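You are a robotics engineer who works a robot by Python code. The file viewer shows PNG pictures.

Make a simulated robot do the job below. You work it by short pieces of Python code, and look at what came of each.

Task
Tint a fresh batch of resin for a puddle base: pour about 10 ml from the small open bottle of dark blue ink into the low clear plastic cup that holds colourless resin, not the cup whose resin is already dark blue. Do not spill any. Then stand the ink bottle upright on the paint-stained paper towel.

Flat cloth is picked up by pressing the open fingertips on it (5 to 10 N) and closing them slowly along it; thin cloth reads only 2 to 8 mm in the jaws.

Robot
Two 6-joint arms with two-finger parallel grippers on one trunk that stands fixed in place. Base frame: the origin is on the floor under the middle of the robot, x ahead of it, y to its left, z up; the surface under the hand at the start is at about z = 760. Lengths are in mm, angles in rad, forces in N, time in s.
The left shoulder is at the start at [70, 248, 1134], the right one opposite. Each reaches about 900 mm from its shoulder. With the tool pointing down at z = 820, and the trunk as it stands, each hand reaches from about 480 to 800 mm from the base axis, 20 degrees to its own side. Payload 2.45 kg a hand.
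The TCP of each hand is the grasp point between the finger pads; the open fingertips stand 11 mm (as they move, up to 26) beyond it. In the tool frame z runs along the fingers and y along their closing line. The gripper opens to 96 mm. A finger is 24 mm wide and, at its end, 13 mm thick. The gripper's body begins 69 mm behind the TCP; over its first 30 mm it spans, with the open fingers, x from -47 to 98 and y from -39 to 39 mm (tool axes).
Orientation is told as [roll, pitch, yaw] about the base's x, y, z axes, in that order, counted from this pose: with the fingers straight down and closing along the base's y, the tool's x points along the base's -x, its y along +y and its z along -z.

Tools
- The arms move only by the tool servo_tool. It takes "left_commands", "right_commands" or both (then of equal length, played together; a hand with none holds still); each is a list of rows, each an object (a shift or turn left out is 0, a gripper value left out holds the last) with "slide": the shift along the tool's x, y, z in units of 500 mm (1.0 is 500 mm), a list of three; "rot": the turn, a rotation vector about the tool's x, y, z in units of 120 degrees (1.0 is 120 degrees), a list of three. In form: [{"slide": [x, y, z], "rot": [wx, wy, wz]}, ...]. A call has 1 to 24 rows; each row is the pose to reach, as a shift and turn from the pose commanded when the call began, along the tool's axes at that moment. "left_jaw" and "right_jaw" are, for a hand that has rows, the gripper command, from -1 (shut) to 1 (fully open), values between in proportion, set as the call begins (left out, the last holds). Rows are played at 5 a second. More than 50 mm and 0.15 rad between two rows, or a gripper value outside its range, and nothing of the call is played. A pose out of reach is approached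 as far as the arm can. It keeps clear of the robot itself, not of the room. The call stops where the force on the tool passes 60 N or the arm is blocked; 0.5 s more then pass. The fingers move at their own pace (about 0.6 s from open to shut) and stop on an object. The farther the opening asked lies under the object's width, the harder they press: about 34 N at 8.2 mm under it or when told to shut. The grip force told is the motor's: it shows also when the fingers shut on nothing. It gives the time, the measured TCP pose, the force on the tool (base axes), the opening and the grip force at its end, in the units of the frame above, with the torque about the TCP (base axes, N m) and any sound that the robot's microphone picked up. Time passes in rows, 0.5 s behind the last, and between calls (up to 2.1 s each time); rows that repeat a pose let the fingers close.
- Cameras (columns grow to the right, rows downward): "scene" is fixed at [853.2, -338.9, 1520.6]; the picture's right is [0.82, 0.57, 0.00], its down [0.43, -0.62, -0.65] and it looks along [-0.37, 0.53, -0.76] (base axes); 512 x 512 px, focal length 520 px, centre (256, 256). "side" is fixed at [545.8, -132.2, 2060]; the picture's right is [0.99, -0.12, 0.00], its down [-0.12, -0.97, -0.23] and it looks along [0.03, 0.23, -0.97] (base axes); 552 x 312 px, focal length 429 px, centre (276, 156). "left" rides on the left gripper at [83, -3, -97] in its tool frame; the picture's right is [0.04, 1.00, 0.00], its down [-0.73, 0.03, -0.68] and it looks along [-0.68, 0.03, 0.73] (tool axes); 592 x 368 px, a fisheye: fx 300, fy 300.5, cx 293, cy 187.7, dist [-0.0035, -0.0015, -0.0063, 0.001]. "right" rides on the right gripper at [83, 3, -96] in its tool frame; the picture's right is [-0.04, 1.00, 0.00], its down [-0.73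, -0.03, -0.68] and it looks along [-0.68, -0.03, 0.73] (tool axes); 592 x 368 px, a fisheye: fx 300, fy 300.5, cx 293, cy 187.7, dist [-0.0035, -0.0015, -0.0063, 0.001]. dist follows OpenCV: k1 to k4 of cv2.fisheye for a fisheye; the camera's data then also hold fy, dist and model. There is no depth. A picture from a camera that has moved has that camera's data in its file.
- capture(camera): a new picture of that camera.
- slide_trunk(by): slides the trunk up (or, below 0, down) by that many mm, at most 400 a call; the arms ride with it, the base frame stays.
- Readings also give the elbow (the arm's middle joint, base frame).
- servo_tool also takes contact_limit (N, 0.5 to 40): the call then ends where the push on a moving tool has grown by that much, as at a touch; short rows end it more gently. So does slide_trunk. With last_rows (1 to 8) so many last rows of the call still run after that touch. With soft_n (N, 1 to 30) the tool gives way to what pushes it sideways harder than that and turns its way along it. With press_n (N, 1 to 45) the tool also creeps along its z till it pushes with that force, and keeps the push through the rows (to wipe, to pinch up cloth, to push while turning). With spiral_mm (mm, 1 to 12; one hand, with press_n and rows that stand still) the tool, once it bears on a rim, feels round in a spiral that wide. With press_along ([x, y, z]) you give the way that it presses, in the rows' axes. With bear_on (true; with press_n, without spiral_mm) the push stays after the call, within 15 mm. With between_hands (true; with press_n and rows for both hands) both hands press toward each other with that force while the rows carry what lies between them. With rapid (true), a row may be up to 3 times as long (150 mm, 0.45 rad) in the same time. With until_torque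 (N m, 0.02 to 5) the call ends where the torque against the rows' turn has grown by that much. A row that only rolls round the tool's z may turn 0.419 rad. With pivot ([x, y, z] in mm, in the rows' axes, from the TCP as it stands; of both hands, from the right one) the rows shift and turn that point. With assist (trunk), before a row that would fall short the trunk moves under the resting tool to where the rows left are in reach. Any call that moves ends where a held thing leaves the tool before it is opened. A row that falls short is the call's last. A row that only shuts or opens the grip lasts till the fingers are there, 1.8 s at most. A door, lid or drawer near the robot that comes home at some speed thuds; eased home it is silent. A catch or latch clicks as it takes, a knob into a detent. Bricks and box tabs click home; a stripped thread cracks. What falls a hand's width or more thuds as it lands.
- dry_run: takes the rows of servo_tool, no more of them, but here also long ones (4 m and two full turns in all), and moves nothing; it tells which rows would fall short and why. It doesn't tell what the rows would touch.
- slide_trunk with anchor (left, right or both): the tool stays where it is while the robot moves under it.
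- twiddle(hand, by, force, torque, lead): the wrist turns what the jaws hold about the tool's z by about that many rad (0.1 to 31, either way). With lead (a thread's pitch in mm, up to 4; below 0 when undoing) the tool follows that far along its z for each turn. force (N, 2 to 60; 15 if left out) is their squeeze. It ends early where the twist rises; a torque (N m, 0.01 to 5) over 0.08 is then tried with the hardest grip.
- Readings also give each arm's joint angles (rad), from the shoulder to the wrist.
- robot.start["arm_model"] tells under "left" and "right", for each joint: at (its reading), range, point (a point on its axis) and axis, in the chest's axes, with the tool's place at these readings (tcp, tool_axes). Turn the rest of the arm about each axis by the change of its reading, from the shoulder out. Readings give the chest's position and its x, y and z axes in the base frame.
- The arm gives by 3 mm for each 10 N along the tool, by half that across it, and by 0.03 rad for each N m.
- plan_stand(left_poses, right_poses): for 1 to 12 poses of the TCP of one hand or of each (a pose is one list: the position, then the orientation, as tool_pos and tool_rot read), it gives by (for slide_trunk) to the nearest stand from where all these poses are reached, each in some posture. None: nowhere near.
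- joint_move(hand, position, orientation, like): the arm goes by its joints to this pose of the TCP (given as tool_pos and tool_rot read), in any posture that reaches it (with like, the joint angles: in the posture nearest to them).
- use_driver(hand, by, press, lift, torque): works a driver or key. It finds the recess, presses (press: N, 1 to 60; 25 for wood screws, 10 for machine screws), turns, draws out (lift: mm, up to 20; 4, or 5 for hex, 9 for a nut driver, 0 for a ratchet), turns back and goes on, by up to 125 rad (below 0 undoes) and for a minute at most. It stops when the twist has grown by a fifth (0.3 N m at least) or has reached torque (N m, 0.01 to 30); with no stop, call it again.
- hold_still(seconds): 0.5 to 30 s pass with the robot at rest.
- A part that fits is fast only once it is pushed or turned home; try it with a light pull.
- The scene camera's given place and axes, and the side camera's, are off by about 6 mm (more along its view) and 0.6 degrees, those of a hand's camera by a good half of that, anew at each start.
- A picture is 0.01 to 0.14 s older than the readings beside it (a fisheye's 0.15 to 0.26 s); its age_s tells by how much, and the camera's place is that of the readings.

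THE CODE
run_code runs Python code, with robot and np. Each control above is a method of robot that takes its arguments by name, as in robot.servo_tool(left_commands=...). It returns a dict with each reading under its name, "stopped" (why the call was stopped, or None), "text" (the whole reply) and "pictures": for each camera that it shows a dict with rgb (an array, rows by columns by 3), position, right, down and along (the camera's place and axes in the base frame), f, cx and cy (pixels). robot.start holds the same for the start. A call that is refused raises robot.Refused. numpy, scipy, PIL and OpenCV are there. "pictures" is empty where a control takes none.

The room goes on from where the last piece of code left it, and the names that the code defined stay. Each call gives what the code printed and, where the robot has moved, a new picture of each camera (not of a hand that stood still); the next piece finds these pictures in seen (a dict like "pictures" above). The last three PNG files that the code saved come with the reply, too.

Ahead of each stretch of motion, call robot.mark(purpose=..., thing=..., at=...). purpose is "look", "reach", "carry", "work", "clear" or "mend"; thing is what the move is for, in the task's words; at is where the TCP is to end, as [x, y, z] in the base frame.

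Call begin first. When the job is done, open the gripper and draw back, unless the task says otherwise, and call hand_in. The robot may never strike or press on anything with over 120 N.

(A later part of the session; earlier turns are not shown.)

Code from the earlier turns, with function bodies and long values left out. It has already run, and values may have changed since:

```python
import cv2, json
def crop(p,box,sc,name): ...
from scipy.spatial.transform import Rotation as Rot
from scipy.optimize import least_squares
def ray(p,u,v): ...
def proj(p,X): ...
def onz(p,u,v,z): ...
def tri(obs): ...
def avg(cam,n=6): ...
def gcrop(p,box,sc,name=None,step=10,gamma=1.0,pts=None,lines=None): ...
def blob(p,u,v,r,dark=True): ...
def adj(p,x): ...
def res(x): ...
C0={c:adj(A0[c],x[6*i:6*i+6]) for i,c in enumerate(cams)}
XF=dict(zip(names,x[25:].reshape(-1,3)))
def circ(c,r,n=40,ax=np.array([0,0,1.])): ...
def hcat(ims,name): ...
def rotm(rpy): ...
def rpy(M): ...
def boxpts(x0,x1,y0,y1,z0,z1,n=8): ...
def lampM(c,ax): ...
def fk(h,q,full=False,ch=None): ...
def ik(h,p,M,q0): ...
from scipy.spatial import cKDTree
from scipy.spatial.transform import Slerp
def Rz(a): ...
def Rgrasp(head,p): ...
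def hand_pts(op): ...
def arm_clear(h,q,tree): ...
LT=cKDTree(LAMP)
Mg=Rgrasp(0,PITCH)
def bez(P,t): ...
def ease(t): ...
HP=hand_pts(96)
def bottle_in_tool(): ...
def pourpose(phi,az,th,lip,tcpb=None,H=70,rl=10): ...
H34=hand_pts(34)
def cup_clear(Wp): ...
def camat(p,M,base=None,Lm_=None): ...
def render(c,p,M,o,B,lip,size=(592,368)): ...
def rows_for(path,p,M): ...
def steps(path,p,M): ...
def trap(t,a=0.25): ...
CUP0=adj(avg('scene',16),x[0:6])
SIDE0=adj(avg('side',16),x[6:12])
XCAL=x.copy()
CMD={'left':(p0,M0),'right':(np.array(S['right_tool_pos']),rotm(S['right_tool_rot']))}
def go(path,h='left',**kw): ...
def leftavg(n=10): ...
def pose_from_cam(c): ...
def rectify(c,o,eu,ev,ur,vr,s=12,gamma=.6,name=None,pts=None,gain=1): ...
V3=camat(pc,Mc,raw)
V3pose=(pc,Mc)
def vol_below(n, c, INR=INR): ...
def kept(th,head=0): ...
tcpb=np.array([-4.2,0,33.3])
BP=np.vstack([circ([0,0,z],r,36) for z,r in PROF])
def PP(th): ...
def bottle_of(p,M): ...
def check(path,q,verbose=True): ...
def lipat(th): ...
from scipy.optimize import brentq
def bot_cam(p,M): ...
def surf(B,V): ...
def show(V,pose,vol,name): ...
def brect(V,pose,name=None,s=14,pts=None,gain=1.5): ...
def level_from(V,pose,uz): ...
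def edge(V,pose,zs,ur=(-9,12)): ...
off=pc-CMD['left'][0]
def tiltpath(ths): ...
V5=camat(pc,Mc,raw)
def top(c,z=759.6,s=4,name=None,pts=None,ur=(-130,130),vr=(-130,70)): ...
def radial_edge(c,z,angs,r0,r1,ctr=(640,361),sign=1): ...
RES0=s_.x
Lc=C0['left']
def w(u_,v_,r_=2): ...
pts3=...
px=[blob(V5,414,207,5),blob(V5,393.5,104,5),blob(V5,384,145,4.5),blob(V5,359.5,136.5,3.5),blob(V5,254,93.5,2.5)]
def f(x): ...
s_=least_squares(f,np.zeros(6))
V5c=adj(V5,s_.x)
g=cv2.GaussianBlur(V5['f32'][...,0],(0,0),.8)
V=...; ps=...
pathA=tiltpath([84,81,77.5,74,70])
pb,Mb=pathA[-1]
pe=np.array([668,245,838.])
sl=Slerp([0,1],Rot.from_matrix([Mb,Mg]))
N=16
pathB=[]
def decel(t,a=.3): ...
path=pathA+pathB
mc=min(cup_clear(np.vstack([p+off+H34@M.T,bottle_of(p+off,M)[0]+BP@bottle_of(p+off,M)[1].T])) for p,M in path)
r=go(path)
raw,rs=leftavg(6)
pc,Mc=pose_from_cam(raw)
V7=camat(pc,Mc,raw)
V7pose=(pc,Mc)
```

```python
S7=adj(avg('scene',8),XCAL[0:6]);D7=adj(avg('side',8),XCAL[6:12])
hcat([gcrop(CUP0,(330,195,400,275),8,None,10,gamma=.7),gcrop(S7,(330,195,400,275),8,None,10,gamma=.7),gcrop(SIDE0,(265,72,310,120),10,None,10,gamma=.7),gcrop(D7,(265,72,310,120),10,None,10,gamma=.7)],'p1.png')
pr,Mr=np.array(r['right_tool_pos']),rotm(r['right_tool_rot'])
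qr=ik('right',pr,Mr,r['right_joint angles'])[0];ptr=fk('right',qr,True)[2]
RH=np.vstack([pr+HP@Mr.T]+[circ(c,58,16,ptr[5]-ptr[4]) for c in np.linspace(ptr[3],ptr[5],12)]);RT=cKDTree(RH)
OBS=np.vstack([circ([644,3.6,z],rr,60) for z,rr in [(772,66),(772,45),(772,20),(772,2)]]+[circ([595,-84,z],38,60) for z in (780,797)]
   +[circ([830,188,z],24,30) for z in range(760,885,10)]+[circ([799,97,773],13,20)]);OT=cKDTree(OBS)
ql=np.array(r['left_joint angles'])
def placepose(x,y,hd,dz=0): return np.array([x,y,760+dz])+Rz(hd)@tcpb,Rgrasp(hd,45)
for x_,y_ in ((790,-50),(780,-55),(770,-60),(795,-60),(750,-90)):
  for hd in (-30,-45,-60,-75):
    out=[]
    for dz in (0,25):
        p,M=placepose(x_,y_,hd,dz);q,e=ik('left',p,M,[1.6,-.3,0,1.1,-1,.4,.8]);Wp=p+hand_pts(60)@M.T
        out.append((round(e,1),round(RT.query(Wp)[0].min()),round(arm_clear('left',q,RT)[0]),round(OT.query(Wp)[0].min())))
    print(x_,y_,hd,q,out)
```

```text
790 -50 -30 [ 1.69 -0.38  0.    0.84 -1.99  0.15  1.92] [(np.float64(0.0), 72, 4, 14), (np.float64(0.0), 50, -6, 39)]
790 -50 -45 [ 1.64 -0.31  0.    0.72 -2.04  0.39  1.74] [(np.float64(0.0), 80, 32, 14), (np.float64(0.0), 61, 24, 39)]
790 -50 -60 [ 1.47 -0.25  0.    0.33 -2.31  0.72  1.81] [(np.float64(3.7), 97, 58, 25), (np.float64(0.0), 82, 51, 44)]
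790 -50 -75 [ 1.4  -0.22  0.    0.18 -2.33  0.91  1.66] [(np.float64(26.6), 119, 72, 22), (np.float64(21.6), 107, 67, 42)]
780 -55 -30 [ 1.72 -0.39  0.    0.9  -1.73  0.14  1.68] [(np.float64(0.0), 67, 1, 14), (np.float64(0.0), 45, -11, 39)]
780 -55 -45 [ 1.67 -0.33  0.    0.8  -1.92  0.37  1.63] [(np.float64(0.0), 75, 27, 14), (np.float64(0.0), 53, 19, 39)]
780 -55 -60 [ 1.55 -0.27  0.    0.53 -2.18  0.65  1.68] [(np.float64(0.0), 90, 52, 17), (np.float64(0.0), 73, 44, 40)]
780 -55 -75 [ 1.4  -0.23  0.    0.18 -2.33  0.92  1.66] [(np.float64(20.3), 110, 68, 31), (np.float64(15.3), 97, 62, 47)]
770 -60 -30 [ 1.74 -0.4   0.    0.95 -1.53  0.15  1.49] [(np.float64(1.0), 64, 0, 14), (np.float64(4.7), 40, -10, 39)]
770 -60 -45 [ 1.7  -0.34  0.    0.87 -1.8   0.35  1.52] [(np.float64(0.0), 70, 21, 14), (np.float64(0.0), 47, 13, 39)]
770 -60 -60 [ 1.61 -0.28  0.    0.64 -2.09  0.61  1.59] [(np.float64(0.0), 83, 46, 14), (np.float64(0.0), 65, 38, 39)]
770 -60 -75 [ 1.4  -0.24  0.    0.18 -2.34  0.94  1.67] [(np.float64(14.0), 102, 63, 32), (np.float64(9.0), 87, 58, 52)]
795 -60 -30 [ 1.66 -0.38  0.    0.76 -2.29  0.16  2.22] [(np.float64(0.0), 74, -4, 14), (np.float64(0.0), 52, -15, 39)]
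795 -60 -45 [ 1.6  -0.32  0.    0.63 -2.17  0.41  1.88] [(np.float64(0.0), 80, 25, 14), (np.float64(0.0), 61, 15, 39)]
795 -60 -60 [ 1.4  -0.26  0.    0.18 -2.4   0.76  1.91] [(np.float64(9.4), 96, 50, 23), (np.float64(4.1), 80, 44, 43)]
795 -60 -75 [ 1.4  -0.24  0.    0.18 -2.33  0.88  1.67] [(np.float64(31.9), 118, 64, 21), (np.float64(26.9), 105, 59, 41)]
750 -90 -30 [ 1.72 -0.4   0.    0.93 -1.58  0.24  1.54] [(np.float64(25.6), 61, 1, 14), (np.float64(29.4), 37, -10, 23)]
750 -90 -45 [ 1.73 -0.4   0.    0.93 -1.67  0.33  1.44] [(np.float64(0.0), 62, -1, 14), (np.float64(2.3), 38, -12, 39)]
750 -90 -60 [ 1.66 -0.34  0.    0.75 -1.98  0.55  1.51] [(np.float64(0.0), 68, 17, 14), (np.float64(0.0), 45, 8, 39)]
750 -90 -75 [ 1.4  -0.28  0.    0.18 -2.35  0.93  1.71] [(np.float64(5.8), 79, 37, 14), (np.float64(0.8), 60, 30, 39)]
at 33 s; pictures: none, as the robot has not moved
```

View /workdir/runs/start0/p1.png

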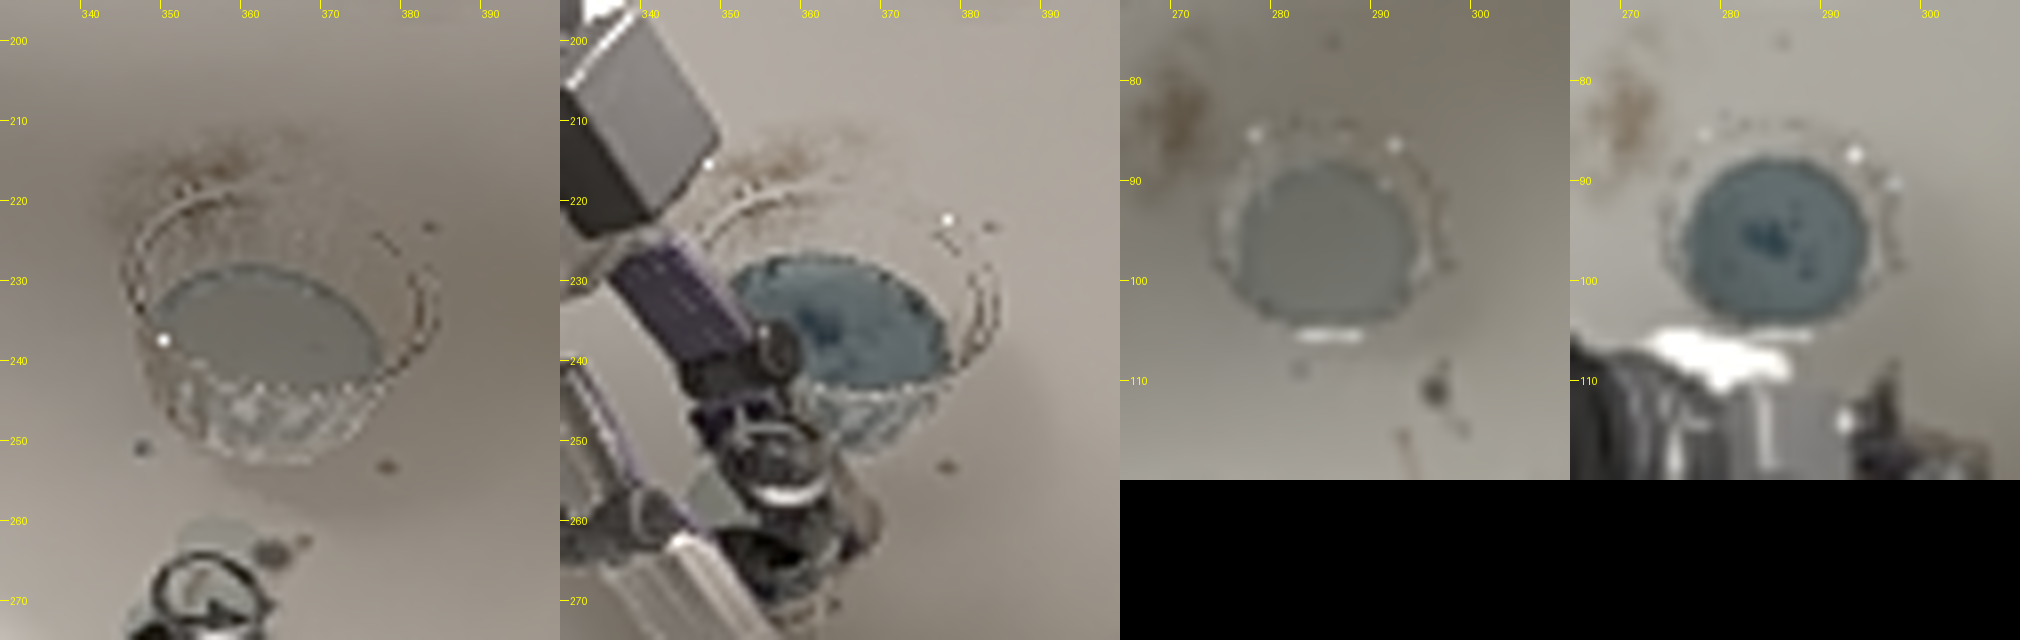

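```python
TX,TY,HD=768,-55,-53
off=np.array([-1.5,-.8,2.0])
pp_,Mp=placepose(TX,TY,HD,0);pp_[2]=794.1-1.0
pa=CMD['left'][0];pe=pp_+[0,0,9]-off
N=18;sl=Slerp([0,1],Rot.from_matrix([Mg,Mp]))
path3=[(bez([pa,pa+[40,-110,5],pe+[-3,12,42],pe],trap(t,.3)),sl(trap(min(1,t/.9),.3)).as_matrix()) for t in np.arange(1,N+1)/N]
q=ql
for p,M in path3:
    p=p+off;q,e=ik('left',p,M,q);o,B=bottle_of(p,M);Wp=np.vstack([p+H34@M.T,o+BP@B.T])
    print(p.round(),q,round(e,1),'R',round(RT.query(Wp)[0].min()),round(arm_clear('left',q,RT)[0]),'obs',round(OT.query(Wp)[0].min()),'lamp',round(arm_clear('left',q,LT)[0]),'zmin',round(Wp[:,2].min()))
print(steps(path3,*CMD['left']))
print(robot.dry_run(left_commands=rows_for(path3+[(pp_-off-[0,0,3],Mp)],*CMD['left']))['text'])
```

```text
[667. 242. 840.] [ 2.05 -0.02  0.    1.81 -0.    0.55  0.01] 0.0 R 232 222 obs 115 lamp 57 zmin 807
[670. 234. 840.] [ 2.05 -0.03  0.    1.8  -0.03  0.54  0.03] 0.0 R 226 218 obs 112 lamp 57 zmin 807
[675. 222. 841.] [ 2.05 -0.05  0.    1.78 -0.08  0.53  0.06] 0.0 R 216 210 obs 107 lamp 59 zmin 808
[681. 203. 841.] [ 2.04 -0.07  0.    1.75 -0.15  0.51  0.11] 0.0 R 201 198 obs 100 lamp 63 zmin 808
[690. 179. 842.] [ 2.03 -0.11  0.    1.71 -0.25  0.48  0.18] 0.0 R 182 181 obs 85 lamp 68 zmin 809
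[700. 149. 842.] [ 2.02 -0.15  0.    1.65 -0.36  0.45  0.27] 0.0 R 159 160 obs 74 lamp 77 zmin 809
[710. 118. 842.] [ 2.   -0.19  0.    1.57 -0.5   0.42  0.38] 0.0 R 136 137 obs 59 lamp 88 zmin 808
[720.  88. 841.] [ 1.97 -0.22  0.    1.49 -0.66  0.39  0.51] 0.0 R 115 115 obs 48 lamp 99 zmin 807
[730.  60. 839.] [ 1.94 -0.25  0.    1.4  -0.85  0.37  0.66] 0.0 R 96 95 obs 40 lamp 110 zmin 805
[739.  33. 836.] [ 1.9  -0.27  0.    1.3  -1.06  0.36  0.83] 0.0 R 82 76 obs 37 lamp 119 zmin 803
[747.   8. 832.] [ 1.85 -0.29  0.    1.19 -1.29  0.37  1.01] 0.0 R 75 61 obs 36 lamp 127 zmin 799
[753. -13. 827.] [ 1.8  -0.29  0.    1.08 -1.51  0.39  1.19] 0.0 R 66 50 obs 39 lamp 133 zmin 794
[759. -30. 821.] [ 1.75 -0.3   0.    0.97 -1.68  0.42  1.33] 0.0 R 61 41 obs 42 lamp 138 zmin 788
[762. -41. 815.] [ 1.7  -0.3   0.    0.88 -1.81  0.45  1.42] 0.0 R 61 38 obs 36 lamp 141 zmin 782
[764. -47. 810.] [ 1.67 -0.3   0.    0.81 -1.89  0.47  1.48] 0.0 R 65 37 obs 30 lamp 142 zmin 777
[765. -50. 806.] [ 1.64 -0.3   0.    0.78 -1.92  0.48  1.5 ] 0.0 R 67 36 obs 26 lamp 143 zmin 772
[765. -51. 803.] [ 1.63 -0.3   0.    0.76 -1.93  0.48  1.51] 0.0 R 69 36 obs 23 lamp 144 zmin 770
[765. -52. 802.] [ 1.63 -0.3   0.    0.76 -1.94  0.47  1.52] 0.0 R 70 36 obs 22 lamp 145 zmin 769
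(np.float64(32.146895979066734), 0.08157182571049348)
every row is in reach
at 33 s; pictures: scene, side
```

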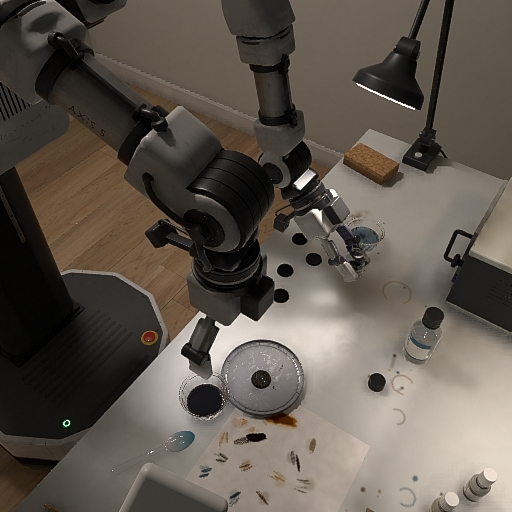

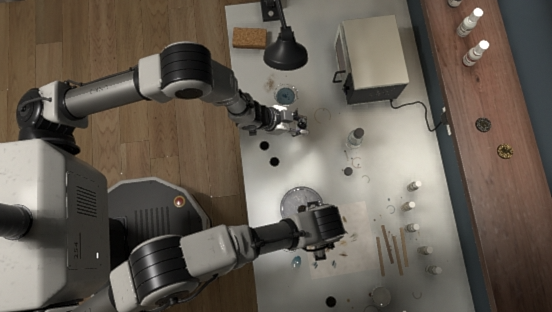

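```python
robot.mark(purpose='carry',thing='ink bottle, onto the paint-stained paper towel',at=pp_.tolist())
r=go(path3)
assert not r['stopped'] and np.linalg.norm(np.array(r['left_tool_pos'])-(pe+off))<7
dz=r['left_tool_pos'][2]-789.5
r=go([(pe-[0,0,dz*k],Mp) for k in (.3,.52,.68,.8,.9,1)],contact_limit=3)
print(r['stopped'])
```

```text
time_s: 37.9
left_tool_pos: [765.8, -52.3, 800.4]
left_tool_rot: [-0.004, -0.781, -0.923]
left_wrist_force: [0.5, -0.1, -0.1]
left_wrist_torque: [0.01, 0.04, 0.0]
left_opening: 32.7
left_finger_force: 17.3
left_joint angles: [1.66, -0.304, 0.0, 0.815, -1.878, 0.468, 1.461]
left_elbow: [430.1, 136.4, 1135.9]
right_tool_pos: [649.6, -80.0, 1006.3]
right_tool_rot: [-0.002, 0.003, 0.0]
right_wrist_force: [-0.7, 0.0, -0.3]
right_wrist_torque: [-0.02, 0.0, 0.01]
right_opening: 95.8
right_finger_force: 0.1
right_joint angles: [2.272, -0.33, 0.0, 1.192, 0.241, -1.065, 0.14]
right_elbow: [362.6, -126.5, 1341.9]
left joints allow a turn about the tool's z of: [4.363, -1.571]
trunk travel left (down, up): [-619.0, 221.0]
chest position: [5.1, 0.1, 1134.9]
chest axes: [[1.0, 0.0, -0.005], [0.0, 1.0, 0.0], [0.005, 0.0, 1.0]]
time_s: 39.7
left_tool_pos: [765.7, -51.3, 793.1]
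left_tool_rot: [-0.004, -0.781, -0.923]
left_wrist_force: [-0.7, -0.6, 1.5]
left_wrist_torque: [-0.04, 0.0, 0.0]
left_opening: 32.7
left_finger_force: 18.0
left_joint angles: [1.632, -0.3, 0.0, 0.782, -1.899, 0.466, 1.475]
left_elbow: [431.2, 135.4, 1124.3]
right_tool_pos: [649.5, -80.1, 1006.3]
right_tool_rot: [-0.002, 0.003, 0.0]
right_wrist_force: [0.5, -0.8, 0.0]
right_wrist_torque: [0.0, 0.0, 0.0]
right_opening: 95.8
right_finger_force: 0.0
right_joint angles: [2.272, -0.33, 0.0, 1.19, 0.239, -1.065, 0.14]
right_elbow: [361.5, -127.1, 1340.1]
left joints allow a turn about the tool's z of: [4.363, -1.396]
trunk travel left (down, up): [-619.0, 221.0]
chest position: [4.8, -0.0, 1134.9]
chest axes: [[1.0, 0.0, -0.0047], [0.0, 1.0, 0.0001], [0.0047, -0.0001, 1.0]]
stopped in row 6 (left hand): the force on the tool changed by as much as was asked; the commanded pose now lies on the row's line, as far along as the tool got
stopped in row 6 (left hand): the force on the tool changed by as much as was asked; the commanded pose now lies on the row's line, as far along as the tool got
at 40 s; pictures: scene, left, side
```

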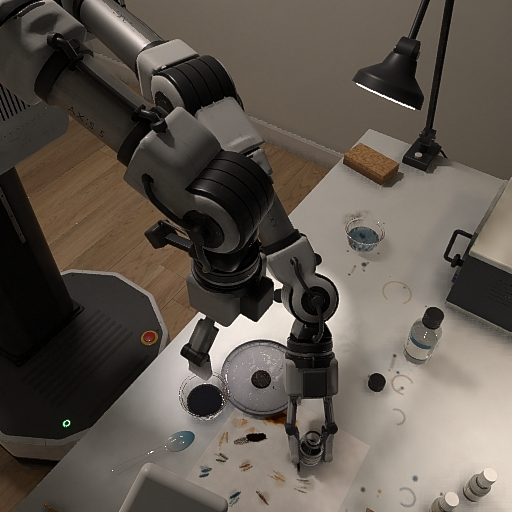

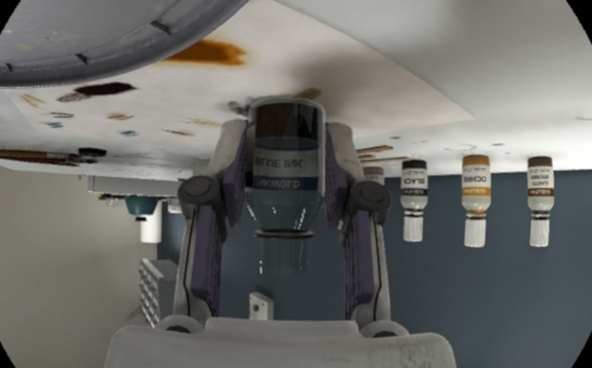

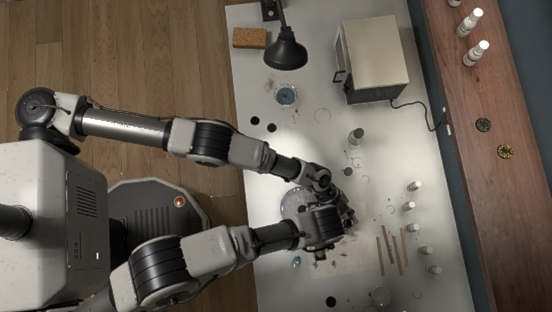

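```python
pa,Ma=CMD['left'];hdv=Rz(HD)@[1,0,0]
pe=pa+np.array([-70,135,70])
N=11
path=[(pa,Ma),(pa,Ma)]+[(bez([pa,pa-55*hdv+[0,0,45],pe],trap(t,.35)),Ma) for t in np.arange(1,N+1)/N]
q=np.array(r['left_joint angles']);BTr=cKDTree(np.array([TX,TY,760])+BP);worst=[]
for p,M in path:
    q,e=ik('left',p,M,q);Wp=p+HP@M.T
    worst.append([RT.query(Wp)[0].min(),arm_clear('left',q,RT)[0],OT.query(Wp)[0].min(),BTr.query(Wp)[0].min(),arm_clear('left',q,LT)[0],-e,q[5]])
worst=np.min(worst,0);print(worst);assert worst[:5].min()>10 and worst[5]>-1
robot.mark(purpose='clear',thing='ink bottle on the paint-stained paper towel',at=pe.tolist())
r=go(path,left_jaw=1)
S8=adj(avg('scene',8),XCAL[0:6]);R8=avg('right',4)
hcat([gcrop(CUP0,(170,190,460,512),3,None,0,gamma=.8),gcrop(S8,(170,190,460,512),3,None,0,gamma=.8)],'end1.png')
gcrop(R8,(150,0,592,220),3,'end2.png',0,gamma=.8)
```

```text
[71.28 39.14 14.19 30.57 48.06 -0.    0.47]
time_s: 43.7
left_tool_pos: [694.0, 83.4, 863.5]
left_tool_rot: [-0.007, -0.788, -0.922]
left_wrist_force: [-0.8, -0.1, -0.3]
left_wrist_torque: [0.0, -0.03, 0.01]
left_opening: 95.8
left_finger_force: 0.0
left_joint angles: [2.014, -0.11, 0.0, 1.492, -1.421, 0.597, 0.773]
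left_elbow: [420.5, 206.4, 1265.0]
right_tool_pos: [649.6, -79.5, 1006.4]
right_tool_rot: [-0.002, 0.003, 0.0]
right_wrist_force: [0.1, 0.1, 1.1]
right_wrist_torque: [0.0, 0.02, -0.01]
right_opening: 95.8
right_finger_force: 0.2
right_joint angles: [2.272, -0.33, 0.0, 1.19, 0.239, -1.065, 0.14]
right_elbow: [361.5, -127.1, 1340.1]
left joints allow a turn about the tool's z of: [3.665, -2.094]
trunk travel left (down, up): [-619.0, 221.0]
chest position: [4.9, 0.6, 1134.9]
chest axes: [[1.0, 0.0, -0.0048], [0.0, 1.0, -0.0004], [0.0048, 0.0004, 1.0]]
at 44 s; pictures: scene, left, side, end1.png, end2.png
```

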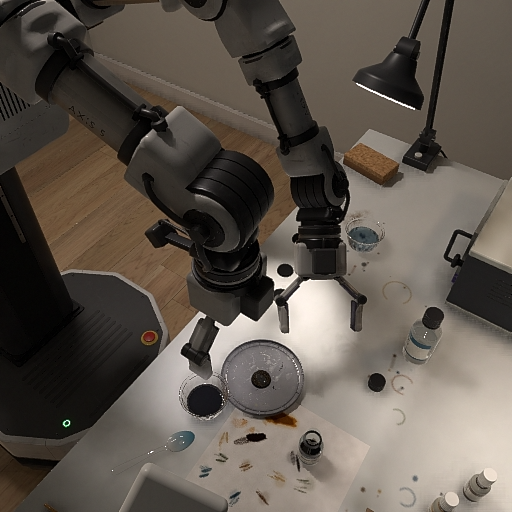

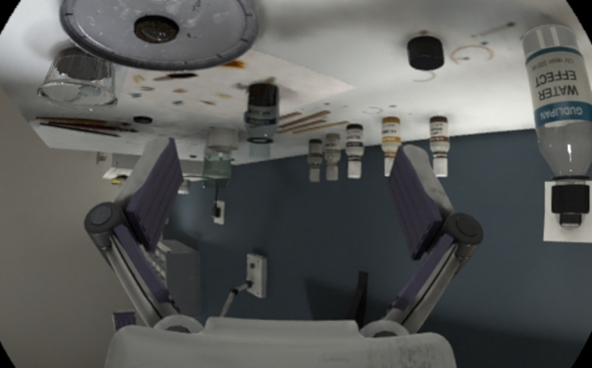

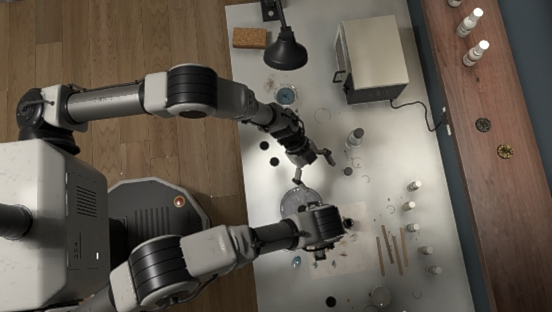

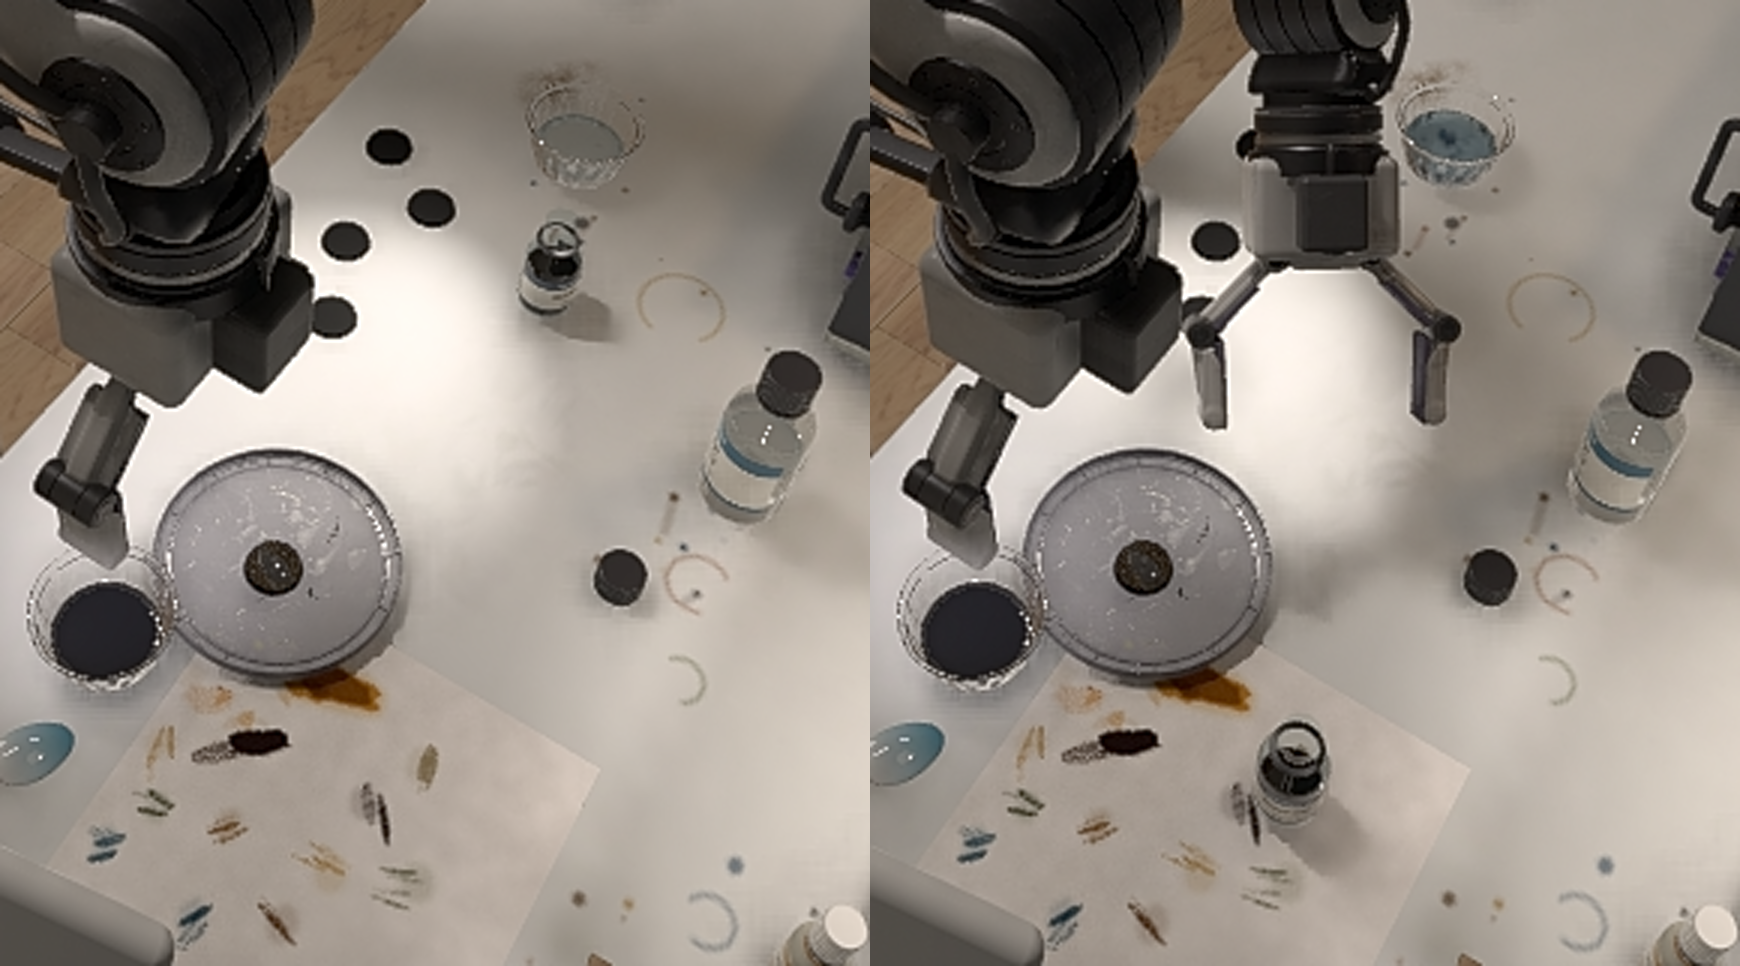

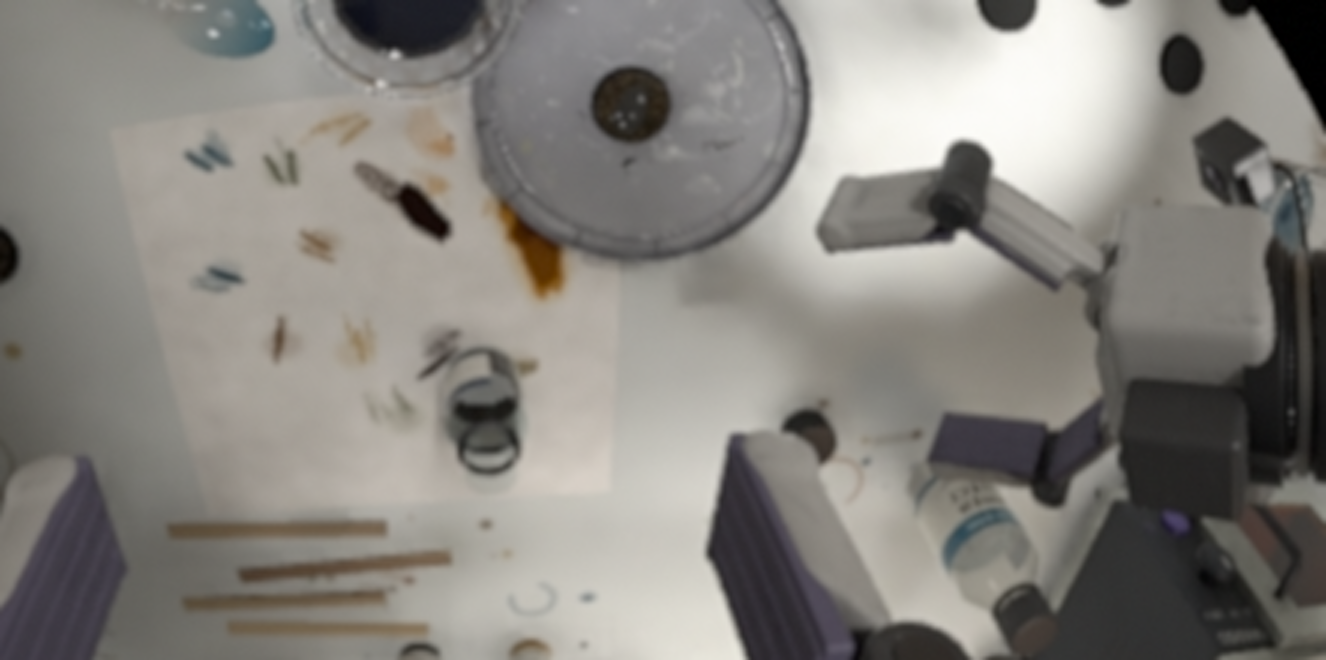

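Request:
hand_in()

```text
Handed in.
```

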